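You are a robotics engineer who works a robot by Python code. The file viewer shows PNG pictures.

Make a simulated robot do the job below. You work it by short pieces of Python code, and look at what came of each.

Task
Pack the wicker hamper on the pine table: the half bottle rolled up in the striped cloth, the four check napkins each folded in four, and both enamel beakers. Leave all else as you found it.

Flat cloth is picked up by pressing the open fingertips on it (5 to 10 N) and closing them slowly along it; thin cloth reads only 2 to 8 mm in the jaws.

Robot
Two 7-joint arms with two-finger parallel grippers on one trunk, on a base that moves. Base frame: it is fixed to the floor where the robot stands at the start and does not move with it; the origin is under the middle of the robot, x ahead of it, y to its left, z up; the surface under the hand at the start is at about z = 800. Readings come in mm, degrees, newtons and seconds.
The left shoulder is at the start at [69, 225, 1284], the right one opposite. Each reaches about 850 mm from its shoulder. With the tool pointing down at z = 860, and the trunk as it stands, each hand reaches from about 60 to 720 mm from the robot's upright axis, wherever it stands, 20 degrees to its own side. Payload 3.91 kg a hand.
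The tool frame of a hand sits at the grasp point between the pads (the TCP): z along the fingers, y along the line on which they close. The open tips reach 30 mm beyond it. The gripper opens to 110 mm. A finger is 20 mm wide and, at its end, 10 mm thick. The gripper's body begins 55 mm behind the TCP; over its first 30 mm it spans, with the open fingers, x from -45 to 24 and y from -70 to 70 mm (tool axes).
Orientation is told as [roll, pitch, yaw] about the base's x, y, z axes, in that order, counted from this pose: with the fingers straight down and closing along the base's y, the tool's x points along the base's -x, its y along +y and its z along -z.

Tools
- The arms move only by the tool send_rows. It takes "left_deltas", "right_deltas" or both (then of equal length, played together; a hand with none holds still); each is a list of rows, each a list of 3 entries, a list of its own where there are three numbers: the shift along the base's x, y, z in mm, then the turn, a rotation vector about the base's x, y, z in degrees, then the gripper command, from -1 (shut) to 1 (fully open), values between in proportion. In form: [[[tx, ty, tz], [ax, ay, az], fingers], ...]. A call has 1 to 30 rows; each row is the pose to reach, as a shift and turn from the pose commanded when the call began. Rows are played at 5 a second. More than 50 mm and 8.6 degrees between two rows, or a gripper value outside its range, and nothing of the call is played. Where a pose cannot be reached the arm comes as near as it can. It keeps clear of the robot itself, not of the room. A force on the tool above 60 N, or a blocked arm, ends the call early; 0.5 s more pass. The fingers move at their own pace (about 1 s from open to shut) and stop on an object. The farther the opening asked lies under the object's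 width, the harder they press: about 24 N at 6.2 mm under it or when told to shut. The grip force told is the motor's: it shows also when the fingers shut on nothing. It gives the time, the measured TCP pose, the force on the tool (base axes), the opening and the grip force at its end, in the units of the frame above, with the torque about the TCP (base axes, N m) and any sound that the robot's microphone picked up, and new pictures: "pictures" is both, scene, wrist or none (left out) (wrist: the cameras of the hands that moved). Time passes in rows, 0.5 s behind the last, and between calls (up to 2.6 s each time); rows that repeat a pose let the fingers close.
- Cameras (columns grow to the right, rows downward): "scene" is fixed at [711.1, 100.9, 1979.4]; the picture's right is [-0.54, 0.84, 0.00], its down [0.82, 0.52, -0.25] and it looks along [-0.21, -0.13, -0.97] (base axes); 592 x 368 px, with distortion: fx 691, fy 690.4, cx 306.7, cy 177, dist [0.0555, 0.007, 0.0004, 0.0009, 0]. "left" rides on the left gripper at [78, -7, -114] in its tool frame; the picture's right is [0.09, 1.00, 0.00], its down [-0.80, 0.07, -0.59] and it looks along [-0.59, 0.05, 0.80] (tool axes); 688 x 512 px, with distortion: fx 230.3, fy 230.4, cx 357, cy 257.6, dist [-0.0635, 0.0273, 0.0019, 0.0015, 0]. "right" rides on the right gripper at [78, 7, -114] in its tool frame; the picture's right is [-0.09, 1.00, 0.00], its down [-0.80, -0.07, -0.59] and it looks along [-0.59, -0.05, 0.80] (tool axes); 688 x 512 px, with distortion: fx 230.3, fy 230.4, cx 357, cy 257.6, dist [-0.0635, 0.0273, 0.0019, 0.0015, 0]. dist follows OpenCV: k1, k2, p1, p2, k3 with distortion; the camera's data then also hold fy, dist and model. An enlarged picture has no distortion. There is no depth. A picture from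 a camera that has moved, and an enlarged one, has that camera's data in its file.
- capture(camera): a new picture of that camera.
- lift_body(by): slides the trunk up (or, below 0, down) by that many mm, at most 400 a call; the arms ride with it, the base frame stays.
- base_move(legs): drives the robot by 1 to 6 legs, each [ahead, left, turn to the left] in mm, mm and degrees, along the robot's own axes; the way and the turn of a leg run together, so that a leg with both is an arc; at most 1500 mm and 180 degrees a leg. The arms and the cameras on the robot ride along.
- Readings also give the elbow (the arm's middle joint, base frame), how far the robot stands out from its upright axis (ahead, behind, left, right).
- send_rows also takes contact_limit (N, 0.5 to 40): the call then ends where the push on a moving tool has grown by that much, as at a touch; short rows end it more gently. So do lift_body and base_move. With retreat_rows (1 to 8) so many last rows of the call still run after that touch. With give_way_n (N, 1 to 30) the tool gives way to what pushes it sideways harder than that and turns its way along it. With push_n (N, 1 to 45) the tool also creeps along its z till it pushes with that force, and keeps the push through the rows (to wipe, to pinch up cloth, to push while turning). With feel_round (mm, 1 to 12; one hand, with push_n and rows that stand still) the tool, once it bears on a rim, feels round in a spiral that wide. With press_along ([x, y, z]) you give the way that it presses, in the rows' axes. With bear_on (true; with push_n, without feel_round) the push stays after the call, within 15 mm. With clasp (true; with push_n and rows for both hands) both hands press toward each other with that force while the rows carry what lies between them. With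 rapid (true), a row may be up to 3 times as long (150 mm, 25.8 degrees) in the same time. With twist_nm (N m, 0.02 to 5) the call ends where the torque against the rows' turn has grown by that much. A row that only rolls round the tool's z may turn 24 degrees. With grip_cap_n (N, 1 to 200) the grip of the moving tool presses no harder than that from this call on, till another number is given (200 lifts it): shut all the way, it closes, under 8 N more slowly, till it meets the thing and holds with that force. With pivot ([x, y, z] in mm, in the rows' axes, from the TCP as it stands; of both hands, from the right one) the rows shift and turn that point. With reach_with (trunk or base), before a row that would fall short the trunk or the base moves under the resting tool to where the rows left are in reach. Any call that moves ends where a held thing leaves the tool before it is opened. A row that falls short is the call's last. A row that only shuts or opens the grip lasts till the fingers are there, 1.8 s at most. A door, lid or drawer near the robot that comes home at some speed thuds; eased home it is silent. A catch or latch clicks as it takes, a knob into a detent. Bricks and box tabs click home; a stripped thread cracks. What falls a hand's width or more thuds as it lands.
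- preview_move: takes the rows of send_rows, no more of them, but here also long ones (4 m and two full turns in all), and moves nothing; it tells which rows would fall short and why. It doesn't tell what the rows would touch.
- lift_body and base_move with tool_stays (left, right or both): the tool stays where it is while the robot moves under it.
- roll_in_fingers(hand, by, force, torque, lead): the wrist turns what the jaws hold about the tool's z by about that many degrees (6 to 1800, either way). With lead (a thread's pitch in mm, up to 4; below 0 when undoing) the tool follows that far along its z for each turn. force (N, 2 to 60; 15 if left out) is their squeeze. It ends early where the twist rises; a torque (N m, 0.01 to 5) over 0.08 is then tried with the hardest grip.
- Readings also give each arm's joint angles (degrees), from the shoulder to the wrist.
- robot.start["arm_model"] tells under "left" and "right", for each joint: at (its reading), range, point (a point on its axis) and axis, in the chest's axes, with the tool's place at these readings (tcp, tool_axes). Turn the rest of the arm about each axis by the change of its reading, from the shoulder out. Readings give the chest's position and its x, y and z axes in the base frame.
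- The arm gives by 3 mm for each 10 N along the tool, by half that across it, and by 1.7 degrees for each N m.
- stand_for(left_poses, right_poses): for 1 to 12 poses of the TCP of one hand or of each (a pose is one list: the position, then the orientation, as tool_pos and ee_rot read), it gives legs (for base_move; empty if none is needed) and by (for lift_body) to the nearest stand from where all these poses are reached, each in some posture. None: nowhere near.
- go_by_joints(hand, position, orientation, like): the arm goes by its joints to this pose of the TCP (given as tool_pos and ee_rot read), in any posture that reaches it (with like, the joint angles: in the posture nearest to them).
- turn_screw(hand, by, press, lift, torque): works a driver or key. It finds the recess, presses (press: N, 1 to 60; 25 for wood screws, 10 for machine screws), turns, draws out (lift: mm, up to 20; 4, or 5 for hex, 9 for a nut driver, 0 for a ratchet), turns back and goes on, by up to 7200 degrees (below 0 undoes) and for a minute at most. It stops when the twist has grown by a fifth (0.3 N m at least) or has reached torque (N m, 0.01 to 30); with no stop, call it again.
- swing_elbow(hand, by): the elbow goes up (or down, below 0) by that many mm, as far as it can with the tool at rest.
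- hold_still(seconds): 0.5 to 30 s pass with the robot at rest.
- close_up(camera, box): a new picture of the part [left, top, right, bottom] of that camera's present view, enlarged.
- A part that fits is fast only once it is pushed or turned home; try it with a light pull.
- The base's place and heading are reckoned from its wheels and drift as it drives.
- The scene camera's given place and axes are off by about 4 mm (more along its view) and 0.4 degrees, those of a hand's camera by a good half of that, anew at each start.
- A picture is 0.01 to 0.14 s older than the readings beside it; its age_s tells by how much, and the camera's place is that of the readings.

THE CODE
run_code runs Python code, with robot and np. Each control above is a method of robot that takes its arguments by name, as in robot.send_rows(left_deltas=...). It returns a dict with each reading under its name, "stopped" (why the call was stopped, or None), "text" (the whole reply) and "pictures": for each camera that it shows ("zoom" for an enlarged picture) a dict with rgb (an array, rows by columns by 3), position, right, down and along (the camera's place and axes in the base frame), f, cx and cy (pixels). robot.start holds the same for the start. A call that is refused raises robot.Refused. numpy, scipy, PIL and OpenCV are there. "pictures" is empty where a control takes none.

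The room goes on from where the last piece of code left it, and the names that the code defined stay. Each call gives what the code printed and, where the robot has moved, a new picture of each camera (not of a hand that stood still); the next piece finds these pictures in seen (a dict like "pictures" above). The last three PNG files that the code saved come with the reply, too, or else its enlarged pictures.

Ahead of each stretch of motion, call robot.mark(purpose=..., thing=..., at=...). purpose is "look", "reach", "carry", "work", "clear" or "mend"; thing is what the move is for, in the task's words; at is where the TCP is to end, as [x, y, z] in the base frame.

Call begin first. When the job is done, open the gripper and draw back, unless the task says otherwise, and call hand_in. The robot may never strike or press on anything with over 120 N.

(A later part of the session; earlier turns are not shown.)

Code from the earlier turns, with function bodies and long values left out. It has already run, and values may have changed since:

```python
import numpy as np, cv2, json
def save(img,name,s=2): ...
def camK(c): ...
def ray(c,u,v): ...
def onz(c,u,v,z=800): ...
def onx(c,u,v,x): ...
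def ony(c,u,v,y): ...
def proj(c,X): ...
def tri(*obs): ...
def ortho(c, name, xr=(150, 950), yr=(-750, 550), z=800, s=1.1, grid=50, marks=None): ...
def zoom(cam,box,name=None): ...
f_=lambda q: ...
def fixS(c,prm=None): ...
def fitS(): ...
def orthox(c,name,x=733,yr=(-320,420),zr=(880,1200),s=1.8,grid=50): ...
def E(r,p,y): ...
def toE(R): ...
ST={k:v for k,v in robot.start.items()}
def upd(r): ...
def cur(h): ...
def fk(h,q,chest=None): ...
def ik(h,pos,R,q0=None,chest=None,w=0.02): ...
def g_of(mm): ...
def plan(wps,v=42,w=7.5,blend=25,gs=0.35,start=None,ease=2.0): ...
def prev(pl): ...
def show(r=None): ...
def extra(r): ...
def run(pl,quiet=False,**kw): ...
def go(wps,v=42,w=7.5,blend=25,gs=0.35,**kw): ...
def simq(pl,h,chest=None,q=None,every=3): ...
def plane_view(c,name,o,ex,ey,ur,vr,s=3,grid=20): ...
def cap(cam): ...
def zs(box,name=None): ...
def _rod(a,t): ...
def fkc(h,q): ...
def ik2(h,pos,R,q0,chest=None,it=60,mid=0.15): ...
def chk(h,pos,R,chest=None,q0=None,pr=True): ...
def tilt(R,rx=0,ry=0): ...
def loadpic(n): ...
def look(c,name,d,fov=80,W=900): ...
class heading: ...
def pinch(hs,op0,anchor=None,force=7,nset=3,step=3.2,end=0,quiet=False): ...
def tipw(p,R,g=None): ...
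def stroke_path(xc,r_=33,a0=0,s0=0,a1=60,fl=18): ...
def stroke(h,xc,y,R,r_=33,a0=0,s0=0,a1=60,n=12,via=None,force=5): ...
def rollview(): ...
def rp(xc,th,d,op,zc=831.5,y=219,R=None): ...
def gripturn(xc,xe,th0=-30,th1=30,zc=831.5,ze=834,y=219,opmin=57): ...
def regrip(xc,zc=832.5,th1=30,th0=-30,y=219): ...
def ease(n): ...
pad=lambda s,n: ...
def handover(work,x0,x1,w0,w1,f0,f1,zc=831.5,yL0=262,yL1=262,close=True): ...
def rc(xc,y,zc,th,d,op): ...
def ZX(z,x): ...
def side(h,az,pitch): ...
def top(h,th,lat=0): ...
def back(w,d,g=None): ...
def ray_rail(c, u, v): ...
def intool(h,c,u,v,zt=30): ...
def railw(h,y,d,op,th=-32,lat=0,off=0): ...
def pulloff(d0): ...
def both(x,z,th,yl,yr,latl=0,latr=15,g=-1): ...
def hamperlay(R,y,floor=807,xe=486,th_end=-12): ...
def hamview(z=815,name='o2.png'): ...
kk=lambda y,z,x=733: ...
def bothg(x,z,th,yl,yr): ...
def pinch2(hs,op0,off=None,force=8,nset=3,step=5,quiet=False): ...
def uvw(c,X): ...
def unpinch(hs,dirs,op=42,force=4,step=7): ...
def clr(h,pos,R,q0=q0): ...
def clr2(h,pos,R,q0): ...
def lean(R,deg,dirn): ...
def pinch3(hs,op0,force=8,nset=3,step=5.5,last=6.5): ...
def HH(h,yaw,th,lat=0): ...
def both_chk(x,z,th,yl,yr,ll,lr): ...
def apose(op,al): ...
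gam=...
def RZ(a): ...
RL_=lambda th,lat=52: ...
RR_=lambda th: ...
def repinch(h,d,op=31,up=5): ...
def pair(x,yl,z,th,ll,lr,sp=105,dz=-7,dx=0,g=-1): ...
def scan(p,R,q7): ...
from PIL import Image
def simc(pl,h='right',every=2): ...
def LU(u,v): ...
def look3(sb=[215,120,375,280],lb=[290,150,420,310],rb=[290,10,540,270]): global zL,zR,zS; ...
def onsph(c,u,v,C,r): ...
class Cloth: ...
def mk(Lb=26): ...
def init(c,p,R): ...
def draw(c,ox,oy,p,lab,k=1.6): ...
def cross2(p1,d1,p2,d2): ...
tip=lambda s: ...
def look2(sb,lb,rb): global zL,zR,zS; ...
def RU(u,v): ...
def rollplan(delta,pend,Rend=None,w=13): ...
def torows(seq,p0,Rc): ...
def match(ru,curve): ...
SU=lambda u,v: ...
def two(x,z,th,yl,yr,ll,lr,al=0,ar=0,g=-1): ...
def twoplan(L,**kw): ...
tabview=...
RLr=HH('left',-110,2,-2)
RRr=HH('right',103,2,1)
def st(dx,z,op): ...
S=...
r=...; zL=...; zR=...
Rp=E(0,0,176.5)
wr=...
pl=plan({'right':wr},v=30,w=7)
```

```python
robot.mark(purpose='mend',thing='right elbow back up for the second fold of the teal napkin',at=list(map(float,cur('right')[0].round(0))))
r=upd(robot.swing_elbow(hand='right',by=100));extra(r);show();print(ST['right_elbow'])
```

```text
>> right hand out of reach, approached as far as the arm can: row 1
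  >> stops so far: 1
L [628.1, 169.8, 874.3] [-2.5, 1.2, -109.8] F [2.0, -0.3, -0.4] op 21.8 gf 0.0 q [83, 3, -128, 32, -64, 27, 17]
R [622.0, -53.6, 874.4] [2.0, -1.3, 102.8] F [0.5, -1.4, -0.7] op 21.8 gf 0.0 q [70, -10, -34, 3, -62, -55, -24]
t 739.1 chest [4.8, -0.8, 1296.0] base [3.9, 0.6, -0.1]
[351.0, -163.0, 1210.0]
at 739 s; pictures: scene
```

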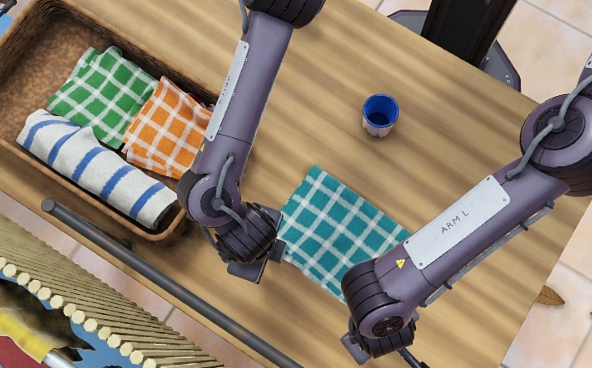

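```python
q0=np.array(ST['right_joint angles'],float)
pT=np.array([531,60,890.])
for guess in ([85,-5,-127,55,-58,15,-20],[80,-10,-110,50,-68,0,-30]):
    q1,ep,er=ik('right',pT,Rp,np.array(guess,float));print(q1.round(0),ep,er)
    for f in np.linspace(0,1,9):
        P_,T_=fk('right',q0+(q1-q0)*f,None);print(round(f,2),'tcp',P_[7].round(0),'elbow',P_[3].round(0),'wrist',P_[5].round(0),'z',T_[:,2].round(2))
```

```text
[  88.  -13. -124.   50.  -62.   19.  -18.] 0.0016721692128712836 0.001024838153708457
0.0 tcp [619. -52. 876.] elbow [ 352. -162. 1209.] wrist [ 626.  -54. 1066.] z [-0.04  0.01 -1.  ]
0.12 tcp [658. -26. 912.] elbow [ 353. -157. 1219.] wrist [ 632.  -33. 1100.] z [ 0.13  0.04 -0.99]
0.25 tcp [680.   8. 944.] elbow [ 355. -153. 1227.] wrist [ 630.   -7. 1127.] z [ 0.26  0.08 -0.96]
0.38 tcp [683.  46. 967.] elbow [ 355. -149. 1235.] wrist [ 621.   21. 1144.] z [ 0.33  0.13 -0.94]
0.5 tcp [670.  81. 975.] elbow [ 356. -146. 1243.] wrist [ 605.   46. 1151.] z [ 0.34  0.18 -0.92]
0.62 tcp [643. 105. 968.] elbow [ 357. -144. 1250.] wrist [ 586.   65. 1145.] z [ 0.3   0.21 -0.93]
0.75 tcp [609. 112. 948.] elbow [ 358. -143. 1258.] wrist [ 566.   76. 1130.] z [ 0.22  0.19 -0.96]
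0.88 tcp [570.  97. 920.] elbow [ 358. -142. 1265.] wrist [ 547.   75. 1107.] z [ 0.12  0.12 -0.99]
1.0 tcp [531.  60. 890.] elbow [ 359. -142. 1273.] wrist [ 531.   60. 1080.] z [ 0.  0. -1.]
[  81.  -11. -108.   45.  -72.    5.  -29.] 0.001448770290255777 0.0009484360749688296
0.0 tcp [619. -52. 876.] elbow [ 352. -162. 1209.] wrist [ 626.  -54. 1066.] z [-0.04  0.01 -1.  ]
0.12 tcp [646. -32. 902.] elbow [ 353. -159. 1214.] wrist [ 629.  -38. 1091.] z [ 0.09  0.03 -1.  ]
0.25 tcp [660.  -7. 924.] elbow [ 353. -156. 1219.] wrist [ 627.  -18. 1110.] z [ 0.18  0.06 -0.98]
0.38 tcp [662.  21. 939.] elbow [ 354. -154. 1223.] wrist [ 619.    3. 1123.] z [ 0.23  0.09 -0.97]
0.5 tcp [652.  47. 946.] elbow [ 354. -152. 1227.] wrist [ 606.   24. 1129.] z [ 0.24  0.12 -0.96]
0.62 tcp [631.  67. 943.] elbow [ 355. -151. 1231.] wrist [ 590.   42. 1126.] z [ 0.22  0.13 -0.97]
0.75 tcp [603.  78. 931.] elbow [ 356. -150. 1235.] wrist [ 571.   55. 1117.] z [ 0.17  0.12 -0.98]
0.88 tcp [568.  76. 912.] elbow [ 356. -150. 1238.] wrist [ 551.   62. 1101.] z [ 0.09  0.08 -0.99]
1.0 tcp [531.  60. 890.] elbow [ 357. -150. 1242.] wrist [ 531.   60. 1080.] z [ 0.  0. -1.]
at 739 s; pictures: none, as the robot has not moved
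```

```python
pT=np.array([545,45,885.]);RT_=E(0,0,150)
q1,ep,er=ik('right',pT,RT_,np.array([82,-8,-114,47,-66,8,0.]));print(q1.round(0),ep,er)
mn=1e9
for f in np.linspace(0,1,21):
    P_,T_=fk('right',q0+(q1-q0)*f,None);pts=[P_[7]+T_@np.array(a) for a in([78,7,-114],[0,70,-85],[0,-70,-85],[0,0,-190])]
    mn=min(mn,min(np.hypot(p[0]-739.5,p[2]-1140) for p in pts))
print('rail clearance',mn)
wl=tipw([525,205,870],HH('left',-90,0,14),g_of(70))
robot.mark(purpose='reach',thing='middle of the once-folded teal napkin',at=list(map(float,wl[0].round(0))))
r=go({'left':[wl]},v=30,w=6)
if mn>70:
    robot.mark(purpose='reach',thing='middle of the once-folded teal napkin',at=list(map(float,pT)))
    r=upd(robot.go_by_joints(hand='right',position=list(map(float,pT)),orientation=[0,0,150],like=[float(x) for x in q1]));extra(r);show();print(ST['right_elbow'])
    tabview()
```

```text
[  82.  -11. -115.   43.  -68.   11.   -2.] 0.0016734462630295065 0.0009687725173907788
rail clearance 101.5534836714744
  >> left joints allow a turn about the tool's z of: [230.0, -140.0]
  >> stops so far: 1
L [523.4, 213.3, 900.0] [-0.1, -14.1, -90.0] F [0.7, 1.2, -1.0] op 70.3 gf 0.1 q [84, 44, -108, 83, -59, 9, 40]
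R [621.8, -53.4, 874.3] [2.0, -1.2, 102.8] F [0.1, -0.6, -0.6] op 21.8 gf 0.0 q [70, -10, -34, 3, -62, -56, -25]
t 740.8 chest [4.4, 0.0, 1295.9] base [3.9, 0.6, -0.1]
  >> stops so far: 1
L [523.5, 213.8, 900.4] [0.0, -13.9, -90.1] F [-0.6, -0.2, -2.0] op 70.3 gf 0.0 q [84, 44, -108, 83, -59, 9, 40]
R [544.6, 45.8, 885.3] [0.1, 0.0, 149.8] F [-0.5, -0.6, -0.8] op 21.8 gf 0.1 q [82, -10, -113, 44, -69, 9, -2]
t 744.2 chest [4.1, 0.5, 1295.0] base [3.9, 0.6, -0.1]
[358.0, -154.0, 1247.0]
at 744 s; pictures: scene, right, left, o2.png
```

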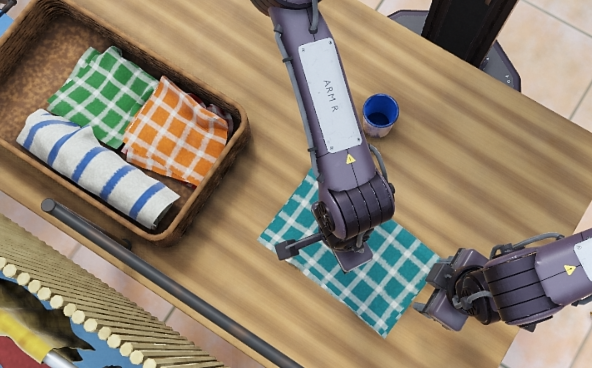

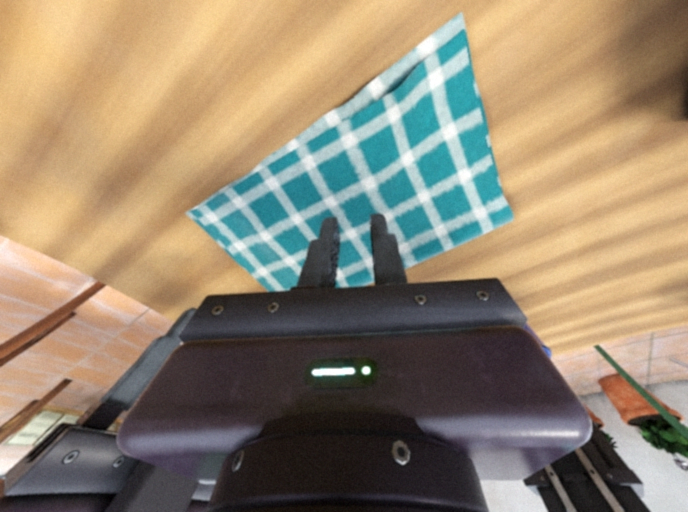

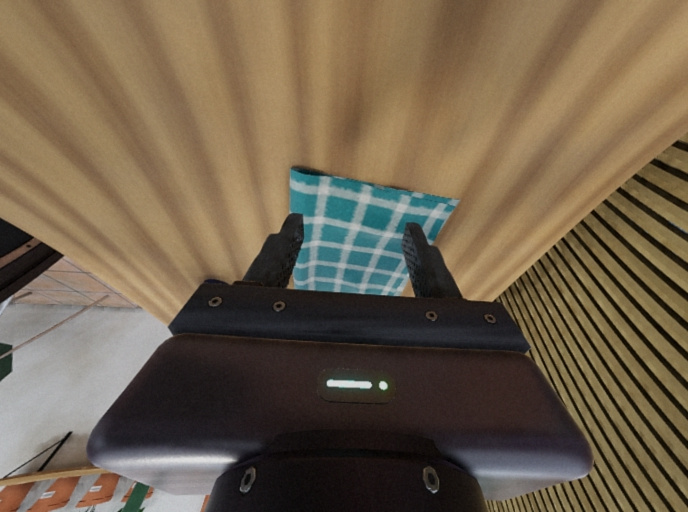

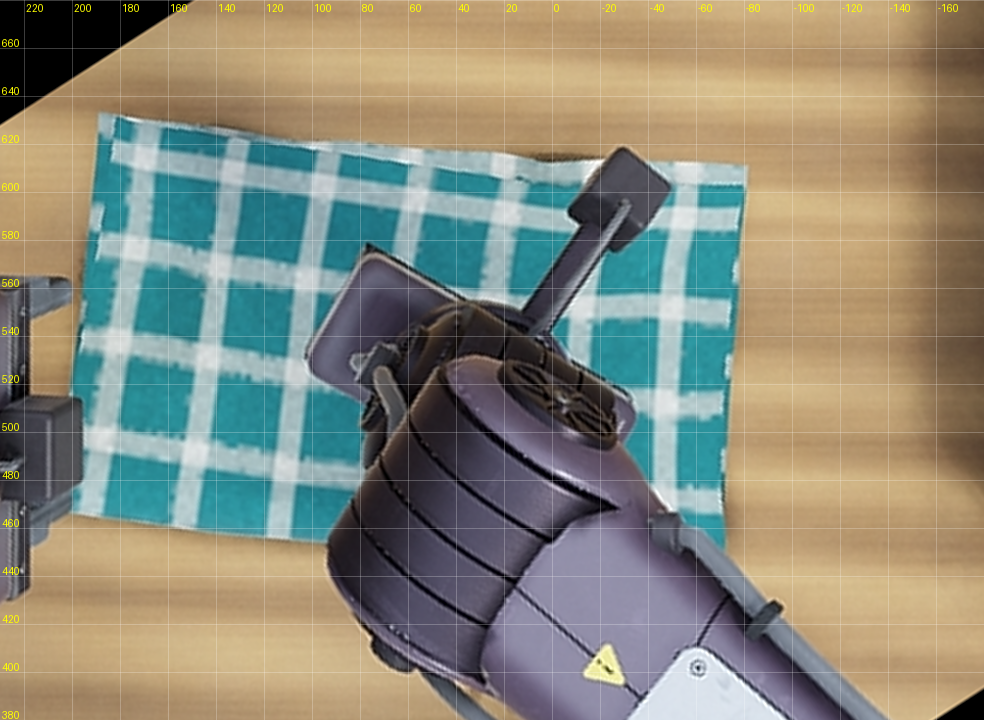

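```python
Rp=E(0,0,175.4)
w=tipw([535.5,60.5,806],Rp,g_of(100))
pl=plan({'right':[tipw([537,58,826],E(0,0,173),g_of(100)),w]},v=16,w=6,blend=6,gs=0.3)
robot.mark(purpose='reach',thing='middle of the once-folded teal napkin',at=list(map(float,w[0].round(0))))
r=run(pl,quiet=True)
p0,Rc=cur('right');n=15;s_=ease(n)
pe=np.array([522,5,p0[2]])
seq=[(p0,Rc,g_of(100))]*3+[(p0+(pe-p0)*f,RZ(-85.4*f)*Rc,g_of(100)) for f in s_]
robot.mark(purpose='work',thing='turn the teal napkin strip on the table for its second fold',at=list(map(float,pe.round(0))))
r=run({'right':seq},push_n=6)
ortho(zs([190,110,470,368]),'o2.png',xr=(360,690),yr=(-180,230),s=2.4,grid=20,z=803)
```

```text
>> right joints allow a turn about the tool's z of: [260.0, -170.0]
  >> stops so far: 1
  >> right joints allow a turn about the tool's z of: [200.0, -250.0]
  >> stops so far: 1
L [523.0, 213.6, 900.2] [0.0, -13.9, -90.1] F [2.3, 1.2, -0.5] op 70.3 gf 0.1 q [84, 44, -108, 83, -59, 9, 40]
R [522.9, 4.6, 831.0] [-0.1, -0.1, 90.5] F [1.3, -0.1, 7.0] op 100.1 gf 0.1 q [70, 0, -97, 50, -71, -11, 48]
t 750.2 chest [3.3, 0.3, 1295.0] base [3.9, 0.6, -0.1]
at 750 s; pictures: scene, right, o2.png
```

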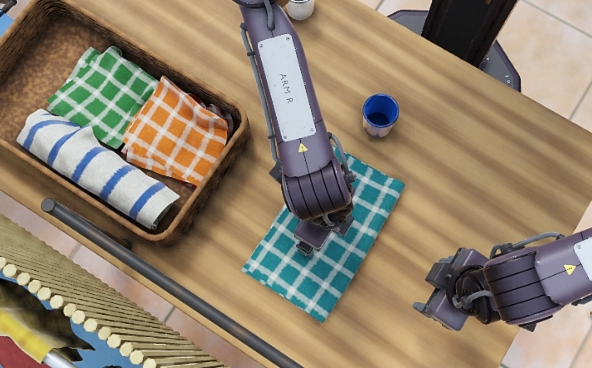

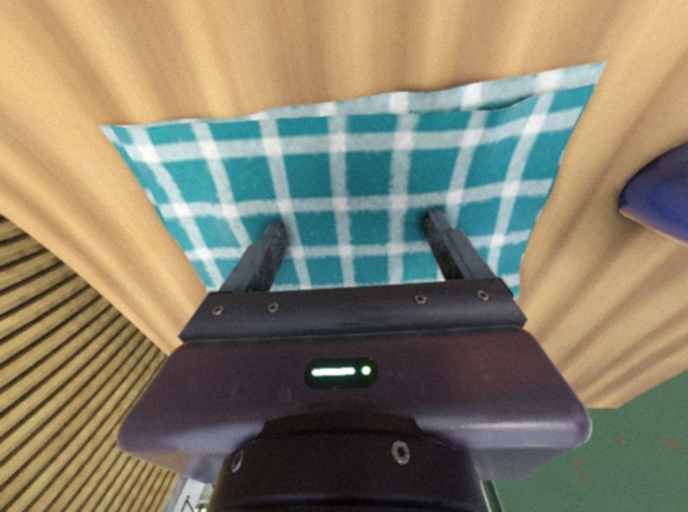

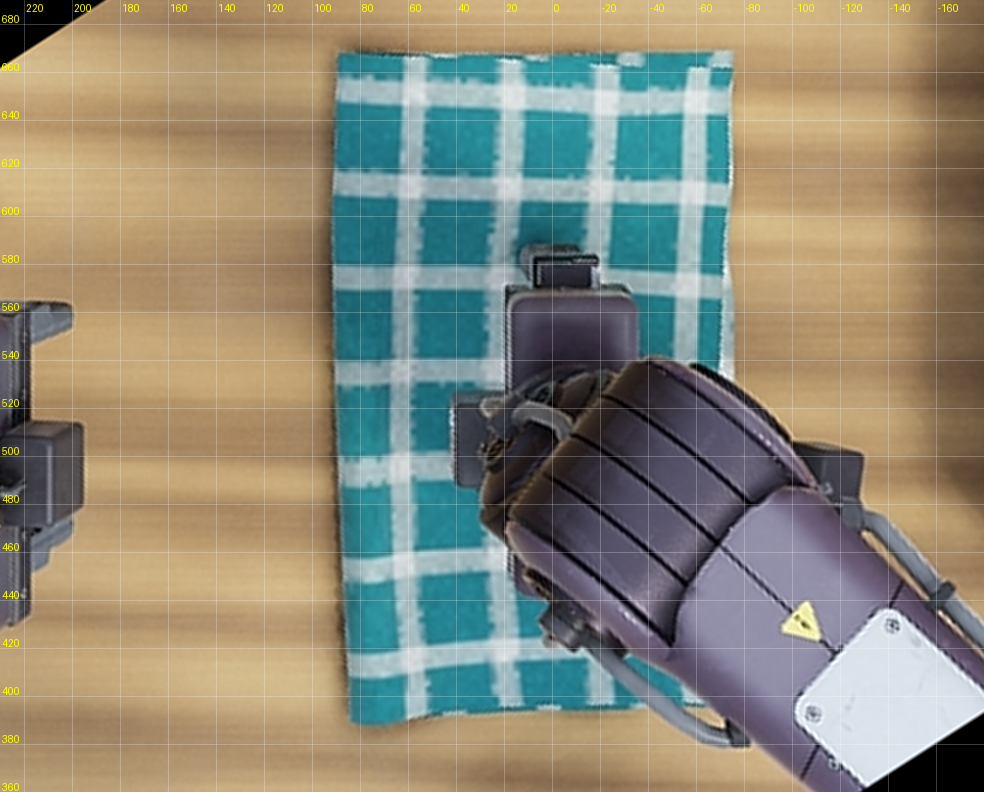

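```python
cR=cap('right')
A=onz(cR,102,126,801);B=onz(cR,606,62,801);print(A.round(0),B.round(0),((A+B)/2).round(1))
print(onz(cR,165,232,803).round(0),onz(cR,535,225,803).round(0),onz(cR,345,117,803).round(0),onz(cR,345,102,801).round(0))
xc=526.5
WL=[tipw([525,150,850],HH('left',-90,0,14),g_of(70)),tipw([xc,72,826],HH('left',-90,0,14),g_of(70)),tipw([xc,63.5,807],HH('left',-90,0,14),g_of(70))]
WR=[tipw([523.5,-6,818],HH('right',90,0,1),g_of(96)),tipw([xc,-46,819],HH('right',90,0,3),g_of(70)),tipw([xc,-48.5,805.5],HH('right',90,0,3),g_of(70))]
pl=plan({'left':WL,'right':WR},v=20,w=6,blend=8,gs=0.25)
simc(pl,every=3);r=prev(pl)
```

```text
[660. -71. 801.] [396. -76. 801.] [528.3 -73.4 801. ]
[663.  -4. 803.] [396.  11. 803.] [524. -63. 803.] [523. -70. 801.]
0 [523.   3. 833.] q [ 70.   1. -97.  49. -71. -10.  48.] err 0 0.0 elbow [ 350. -206. 1190.] wrist [ 523.    2. 1023.] post 289
3 [524.  -8. 847.] q [ 71.   4. -96.  54. -72. -10.  49.] err 0 0.0 elbow [ 353. -226. 1196.] wrist [ 524.  -12. 1037.] post 289
6 [526. -36. 849.] q [ 71.  10. -95.  59. -71. -10.  48.] err 0 0.0 elbow [ 351. -257. 1197.] wrist [ 526.  -44. 1039.] post 286
9 [526. -50. 835.] q [ 70.  12. -95.  59. -69. -10.  46.] err 0 0.0 elbow [ 348. -267. 1191.] wrist [ 527.  -60. 1025.] post 284
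every row is in reach
at 750 s; pictures: scene
```

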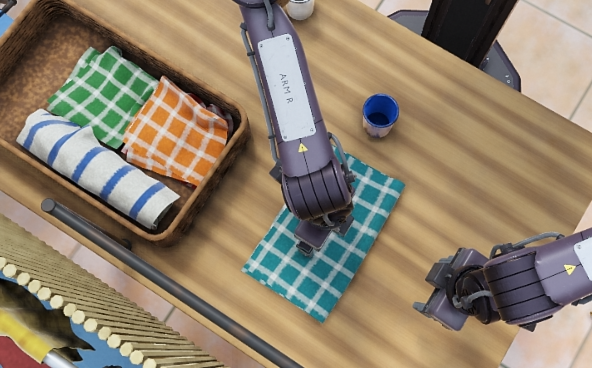

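```python
xc=528
WL=[tipw([526,150,850],HH('left',-90,0,14),g_of(70)),tipw([xc,73,826],HH('left',-90,0,14),g_of(70)),tipw([xc,64,807],HH('left',-90,0,14),g_of(70))]
WR=[tipw([523.5,-4,818],HH('right',90,0,1),g_of(96)),tipw([xc,-44,819],HH('right',90,0,3),g_of(70)),tipw([xc,-46,805.5],HH('right',90,0,3),g_of(70))]
pl=plan({'left':WL,'right':WR},v=20,w=6,blend=8,gs=0.25)
robot.mark(purpose='reach',thing='middle line of the once-folded teal napkin',at=list(map(float,WR[-1][0].round(0))))
r=run(pl)
if not r['stopped']:
    robot.mark(purpose='work',thing='pinch the middle line of the teal napkin for its second fold',at=list(map(float,WR[-1][0].round(0))))
    r=pinch3(['left','right'],70)
    ortho(zs([190,110,470,368]),'o2.png',xr=(360,690),yr=(-180,230),s=2.4,grid=20,z=803)
```

```text
>> left joints allow a turn about the tool's z of: [250.0, -200.0]
  >> right joints allow a turn about the tool's z of: [210.0, -250.0]
  >> stops so far: 1
L [530.3, 70.7, 835.8] [0.0, -13.9, -90.1] F [1.3, 0.1, 0.4] op 70.3 gf 0.0 q [75, 22, -107, 69, -54, 4, 48]
R [526.9, -48.2, 832.1] [0.0, -2.7, 89.6] F [1.2, -0.6, 0.0] op 69.2 gf 0.1 q [69, 12, -95, 60, -69, -11, 47]
t 753.7 chest [4.4, -0.9, 1296.0] base [3.9, 0.6, -0.1]
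  >> left_mean force: [0.24, 0.97, 7.57]
  >> right_mean force: [-0.01, -0.19, 7.85]
  >> left joints allow a turn about the tool's z of: [240.0, -200.0]
  >> right joints allow a turn about the tool's z of: [220.0, -250.0]
  >> stops so far: 1
L [531.7, 67.7, 832.4] [0.1, -14.2, -90.1] F [2.0, -0.9, 9.4] op 8.8 gf 22.3 q [75, 21, -106, 68, -54, 4, 48]
R [527.7, -46.1, 831.7] [-0.1, -2.8, 89.9] F [0.7, 1.9, 8.2] op 3.0 gf 23.6 q [69, 11, -95, 58, -69, -11, 46]
t 761.5 chest [2.4, -0.8, 1296.1] base [4.0, 0.6, -0.1]
at 762 s; pictures: scene, right, left, o2.png
```

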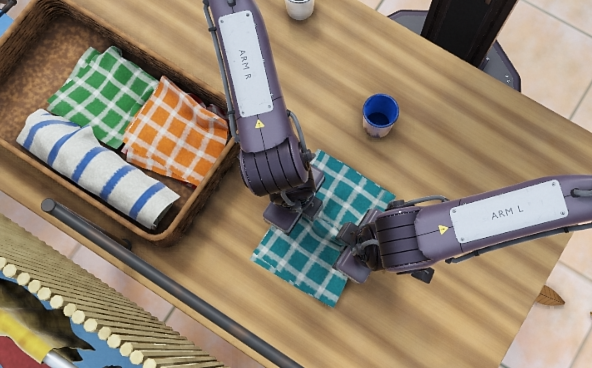

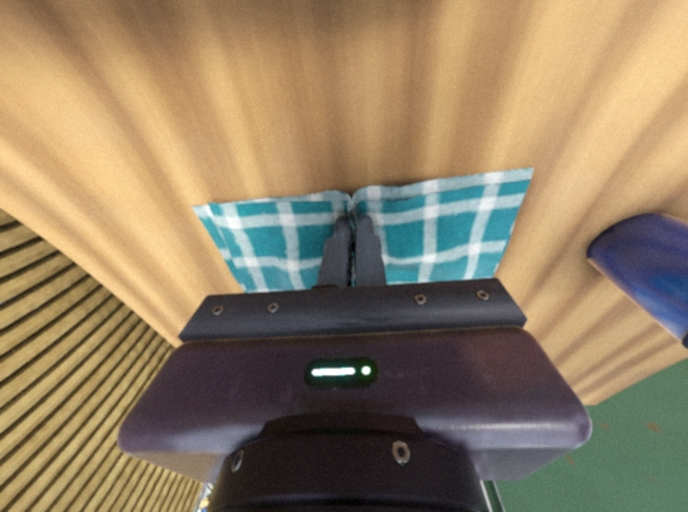

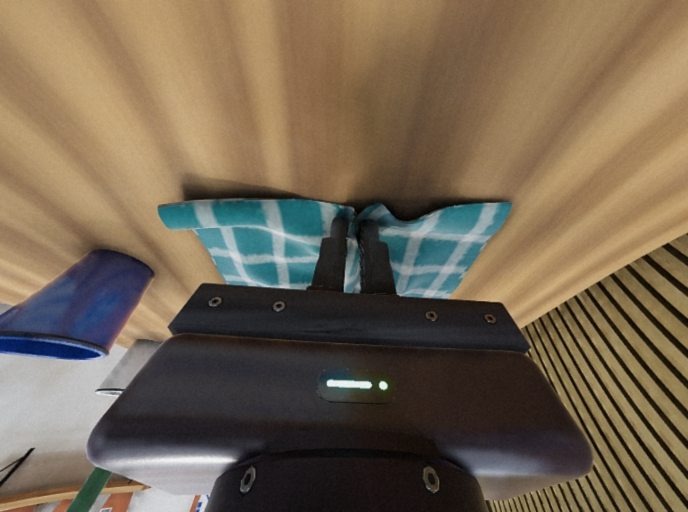

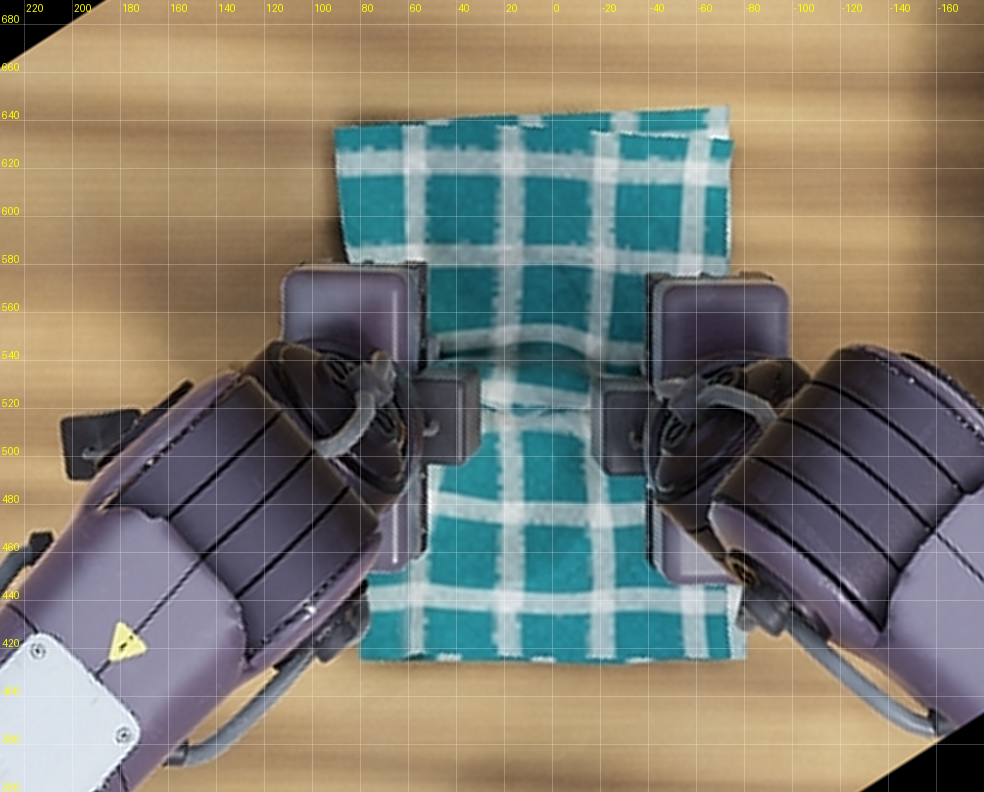

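```python
z1=zoom('left',[305,180,425,290]);gam(z1,'l.png');z2=zoom('right',[295,170,415,280]);gam(z2,'r.png')
z3=zs([290,200,380,275],'z.png')
```

```text
at 762 s; pictures: l.png, r.png, z.png
```

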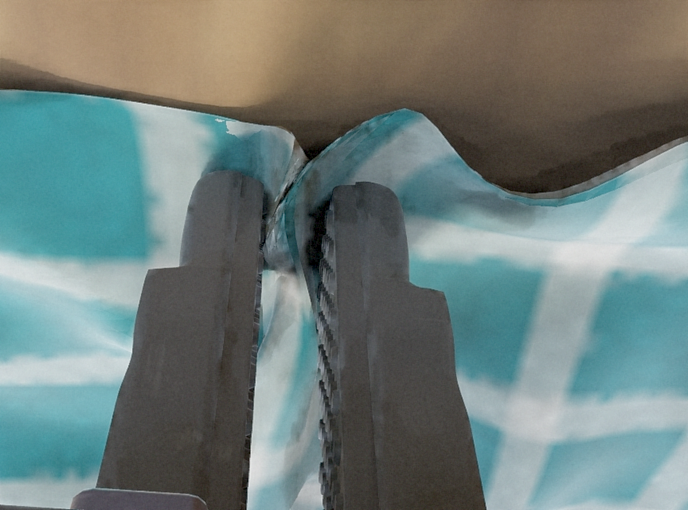

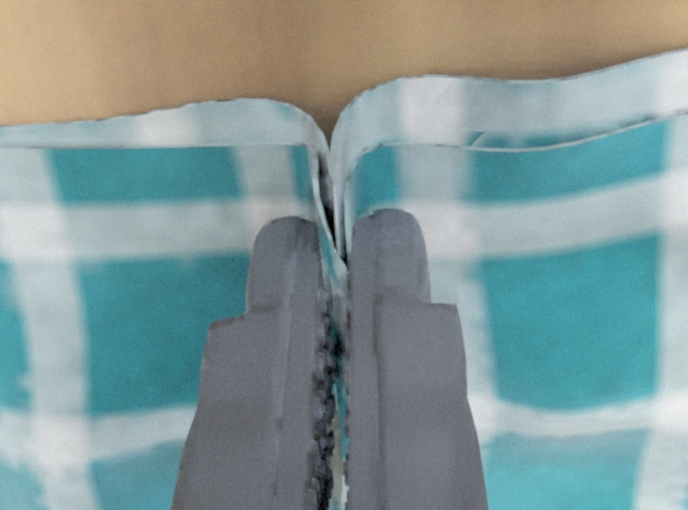

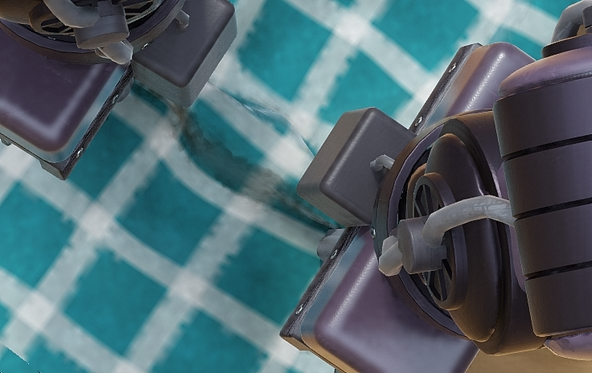

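```python
hamview(z=830,name='o2.png')
def pairplan(L,**kw):
    W=[pair(*a) for a in L];return plan({'left':[w[0] for w in W],'right':[w[1] for w in W]},**kw)
print(tip(cur('left')).round(1),tip(cur('right')).round(1))
C1=[(530,61,835,0,14,3,108,-1),(530,56,945,-4,15,2,107,-5),(545,10,1018,-12,16,1,106)]
C2=[(570,-150,1018,-20,18,0,106),(590,-240,1000,-23,19,-1,106)]
pl=pairplan(C1+C2,v=28,w=5,blend=20);simc(pl,every=3);simq(pl,'left',every=6);r=prev(pl)
```

```text
[531.7  60.3 803.3] [527.8 -44.6 801.7]
0 [528. -47. 843.] q [ 70.  12. -94.  59. -70. -10.  46.] err 0 0.0 elbow [ 348. -265. 1194.] wrist [ 528.  -56. 1033.] post 284
3 [529. -50. 921.] q [ 77.  17. -90.  71. -78. -11.  53.] err 0 0.0 elbow [ 354. -291. 1228.] wrist [ 522.  -59. 1111.] post 278
6 [532. -68. 995.] q [ 85.  22. -89.  82. -83. -10.  59.] err 0 0.0 elbow [ 352. -320. 1270.] wrist [ 509.  -74. 1184.] post 270
9 [ 542. -123. 1039.] q [ 90.  33. -90.  92. -82. -11.  59.] err 0 0.0 elbow [ 331. -370. 1299.] wrist [ 499. -126. 1224.] post 252
12 [ 553. -203. 1040.] q [ 90.  46. -91.  97. -78. -13.  50.] err 0 0.0 elbow [ 292. -425. 1297.] wrist [ 496. -204. 1221.] post 218
15 [ 565. -283. 1033.] q [ 89.  57. -92.  96. -72. -14.  38.] err 0 0.0 elbow [ 251. -463. 1294.] wrist [ 498. -282. 1211.] post 180
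18 [ 578. -345. 1021.] q [ 88.  62. -93.  92. -65. -13.  27.] err 0 0.0 elbow [ 226. -480. 1290.] wrist [ 504. -342. 1195.] post 159
0 [531.  68. 844.] [  76.   21. -106.   68.  -55.    5.   48.] 0.0 0.0 elbow [ 345.  315. 1220.]
6 [ 532.   47. 1000.] [ 90.  28. -98.  89. -66.   2.  59.] 0.0 0.0 elbow [ 341.  351. 1292.]
12 [ 553.  -88. 1045.] [ 93.   9. -96.  79. -63.  -6.  67.] 0.0 0.0 elbow [ 367.  253. 1309.]
18 [ 579. -230. 1026.] [  90.  -20. -101.   44.  -56.   -5.   61.] 0.0 0.0 elbow [ 343.  103. 1292.]
every row is in reach
at 762 s; pictures: scene, o2.png
```

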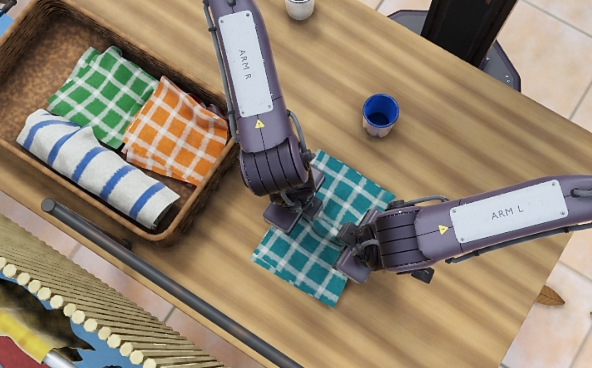

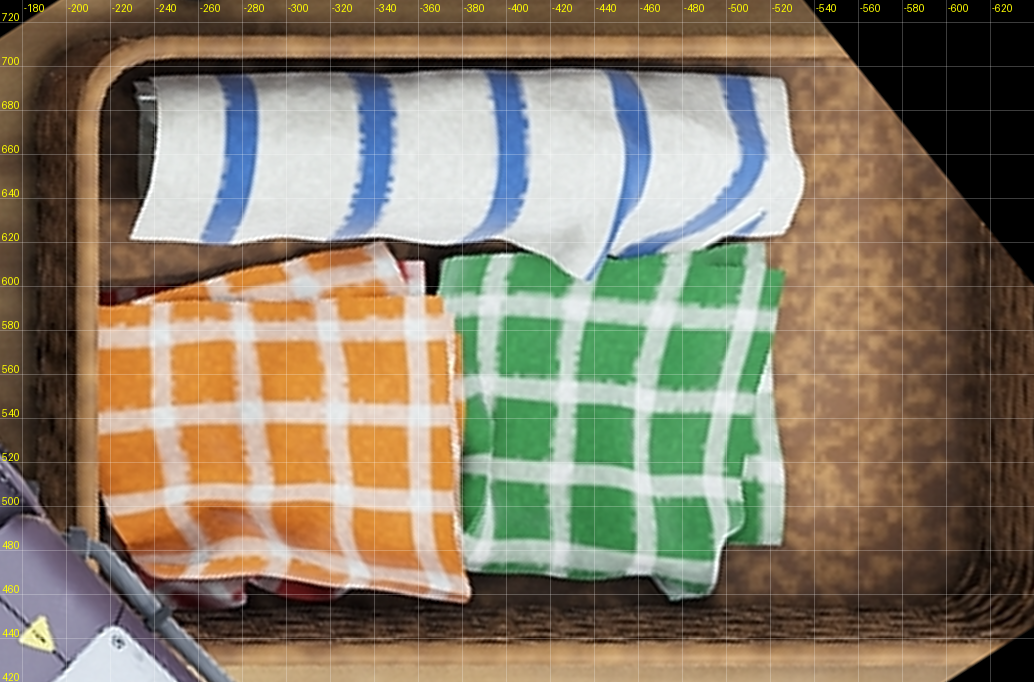

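```python
C1=[(531,60,835,0,14,3,105,-1,-2),(531,56,945,-5,15,2,105,-5,-1),(545,10,1018,-13,16,1,105)]
C2=[(570,-150,1018,-20,18,0),(590,-240,1000,-23,19,-1)]
C3=[(607,-247,963,-25,20,-1),(592,-247,933,-24,20,-1),(538,-246,889,-19,20,-1),(489,-245,860,-11,20,-1),(484,-245,855,-8,20,-1)]
pl=pairplan(C1+C2+C3,v=28,w=5,blend=12);simc(pl,every=3)
pl=pairplan(C1,v=22,w=5,blend=20)
robot.mark(purpose='carry',thing='teal check napkin, lifted by its middle into the second fold',at=list(map(float,pl['right'][-1][0].round(0))))
r=run(pl);print(ST['right_elbow'])
zL=zoom('left',[250,60,470,280]);gam(zL,'l.png');zR=zoom('right',[240,40,500,280]);gam(zR,'r.png');zS=zs([230,150,390,290],'z.png')
```

```text
0 [528. -46. 843.] q [ 70.  11. -94.  59. -70. -10.  46.] err 0 0.0 elbow [ 348. -264. 1194.] wrist [ 528.  -56. 1033.] post 284
3 [528. -48. 921.] q [ 76.  17. -90.  72. -78. -12.  53.] err 0 0.0 elbow [ 353. -291. 1228.] wrist [ 519.  -57. 1111.] post 278
6 [531. -66. 994.] q [ 84.  22. -89.  83. -83. -11.  60.] err 0 0.0 elbow [ 352. -320. 1267.] wrist [ 505.  -71. 1183.] post 270
9 [ 542. -120. 1040.] q [ 90.  33. -90.  93. -82. -12.  59.] err 0 0.0 elbow [ 332. -369. 1297.] wrist [ 495. -123. 1224.] post 252
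12 [ 552. -200. 1040.] q [ 90.  45. -90.  97. -78. -14.  50.] err 0 0.0 elbow [ 293. -424. 1296.] wrist [ 495. -201. 1221.] post 219
15 [ 565. -279. 1034.] q [ 89.  56. -91.  97. -72. -14.  38.] err 0 0.0 elbow [ 252. -462. 1293.] wrist [ 497. -278. 1212.] post 182
18 [ 583. -346. 1008.] q [ 86.  62. -93.  91. -63. -14.  26.] err 0 0.0 elbow [ 228. -478. 1285.] wrist [ 507. -343. 1182.] post 161
21 [ 565. -351.  941.] q [ 80.  62. -97.  90. -54. -16.  24.] err 0 0.0 elbow [ 223. -480. 1266.] wrist [ 492. -348. 1117.] post 157
24 [ 501. -350.  893.] q [ 76.  64. -99.  94. -56. -15.  27.] err 0 0.0 elbow [ 211. -486. 1257.] wrist [ 455. -347. 1078.] post 146
26 [ 480. -349.  878.] q [  75.   62. -100.   92.  -60.  -12.   28.] err 0 0.0 elbow [ 218. -481. 1253.] wrist [ 453. -346. 1066.] post 154
  >> left joints allow a turn about the tool's z of: [260.0, -110.0]
  >> right joints allow a turn about the tool's z of: [110.0, -260.0]
  >> stops so far: 1
L [537.7, 18.6, 1041.5] [13.2, -15.5, -93.5] F [-0.7, -0.1, -1.0] op 3.1 gf 9.2 q [93, 28, -95, 94, -67, -3, 64]
R [538.2, -97.5, 1036.2] [-12.9, -1.3, 89.9] F [0.7, 2.5, -0.7] op 3.0 gf 23.8 q [103, 28, -107, 95, -72, -1, 68]
t 764.4 chest [4.7, -1.7, 1295.2] base [4.0, 0.6, -0.1]
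[339.0, -347.0, 1351.0]
at 765 s; pictures: scene, right, left, l.png, r.png, z.png
```

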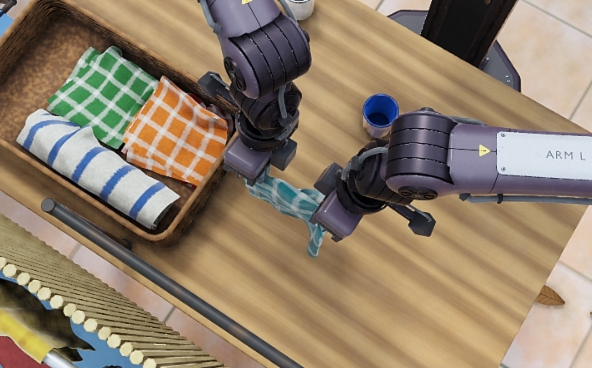

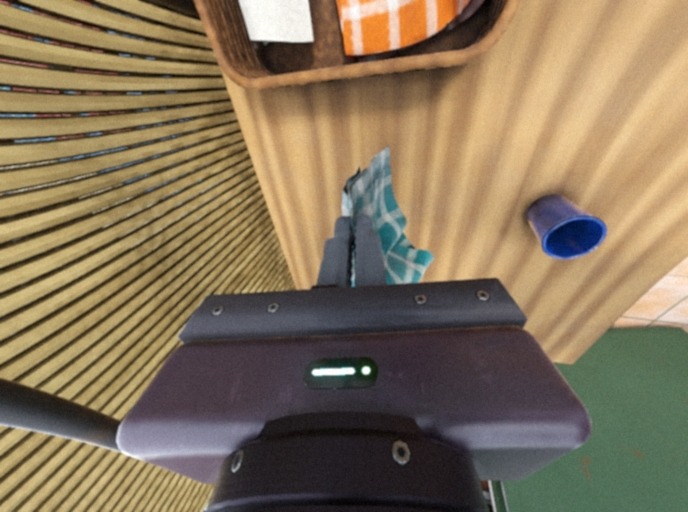

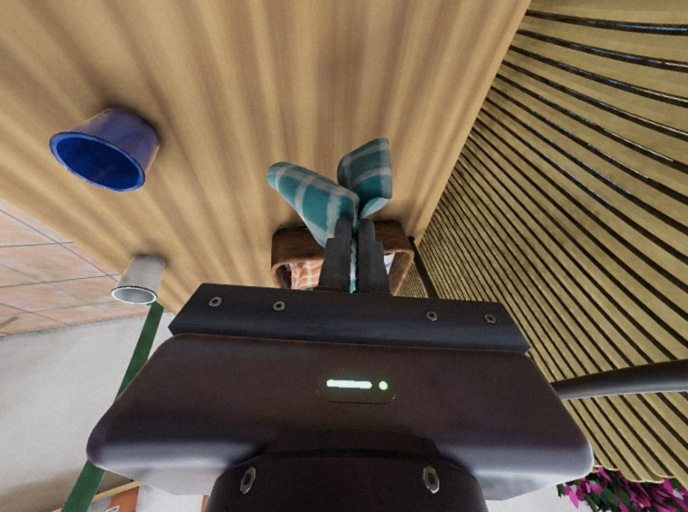

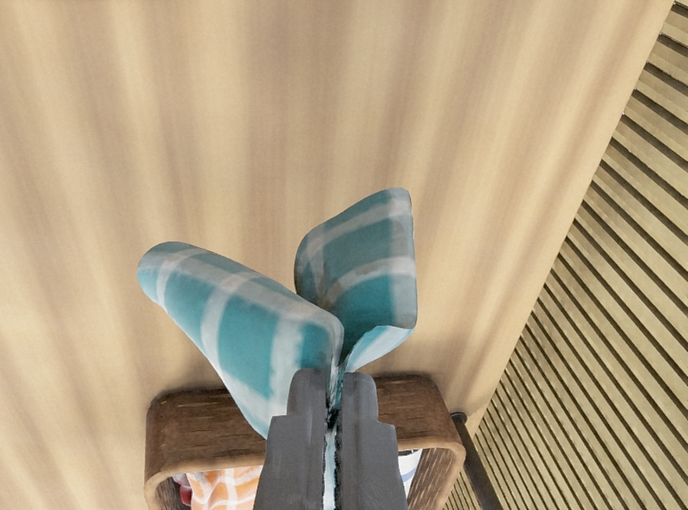

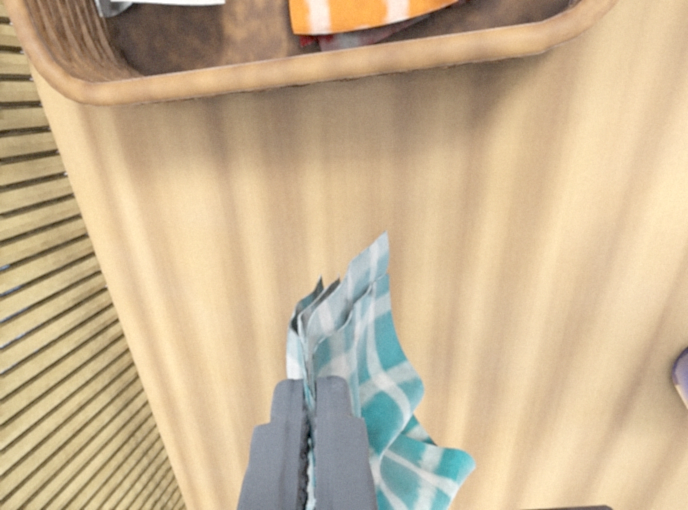

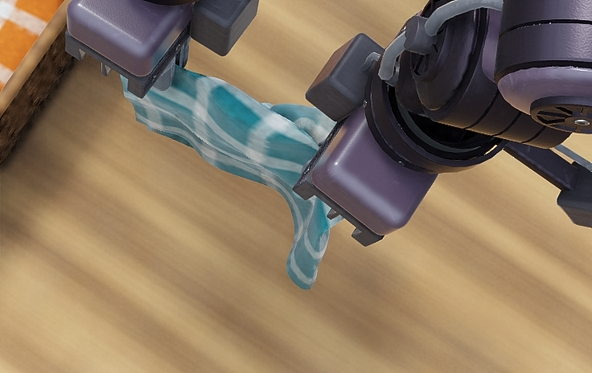

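```python
X,e=tri((zL,137,268),(zR,475,460));print('near lobe',X.round(0),e)
X,e=tri((zL,407,190),(zS,305,289));print('far lobe',X.round(0),e)
X,e=tri((zL,415,325),(zS,328,245));print('far kink',X.round(0),e)
X,e=tri((zR,386,233),(zS,150,130));print('right corner?',X.round(0),e)
print(tip(cur('left')).round(0),tip(cur('right')).round(0))
zL=zoom('left',[255,125,405,255]);Image.fromarray(zL['rgb']).resize((1376,1020),Image.LANCZOS).save('l.png')
zR=zoom('right',[320,135,470,300]);Image.fromarray(zR['rgb']).resize((1376,1020),Image.LANCZOS).save('r.png')
zS=zs([245,160,355,265]);Image.fromarray(zS['rgb']).resize((1184,746),Image.LANCZOS).save('z.png')
```

```text
near lobe [478.  -6. 918.] [1.4, 1.4]
far lobe [595.  24. 911.] [2.1, 2.1]
far kink [ 575.   26. 1000.] [5.8, 5.8]
right corner? [ 548. -114.  826.] [9.0, 9.0]
[ 544.   10. 1013.] [ 545.  -97. 1007.]
at 766 s; pictures: l.png, r.png, z.png
```

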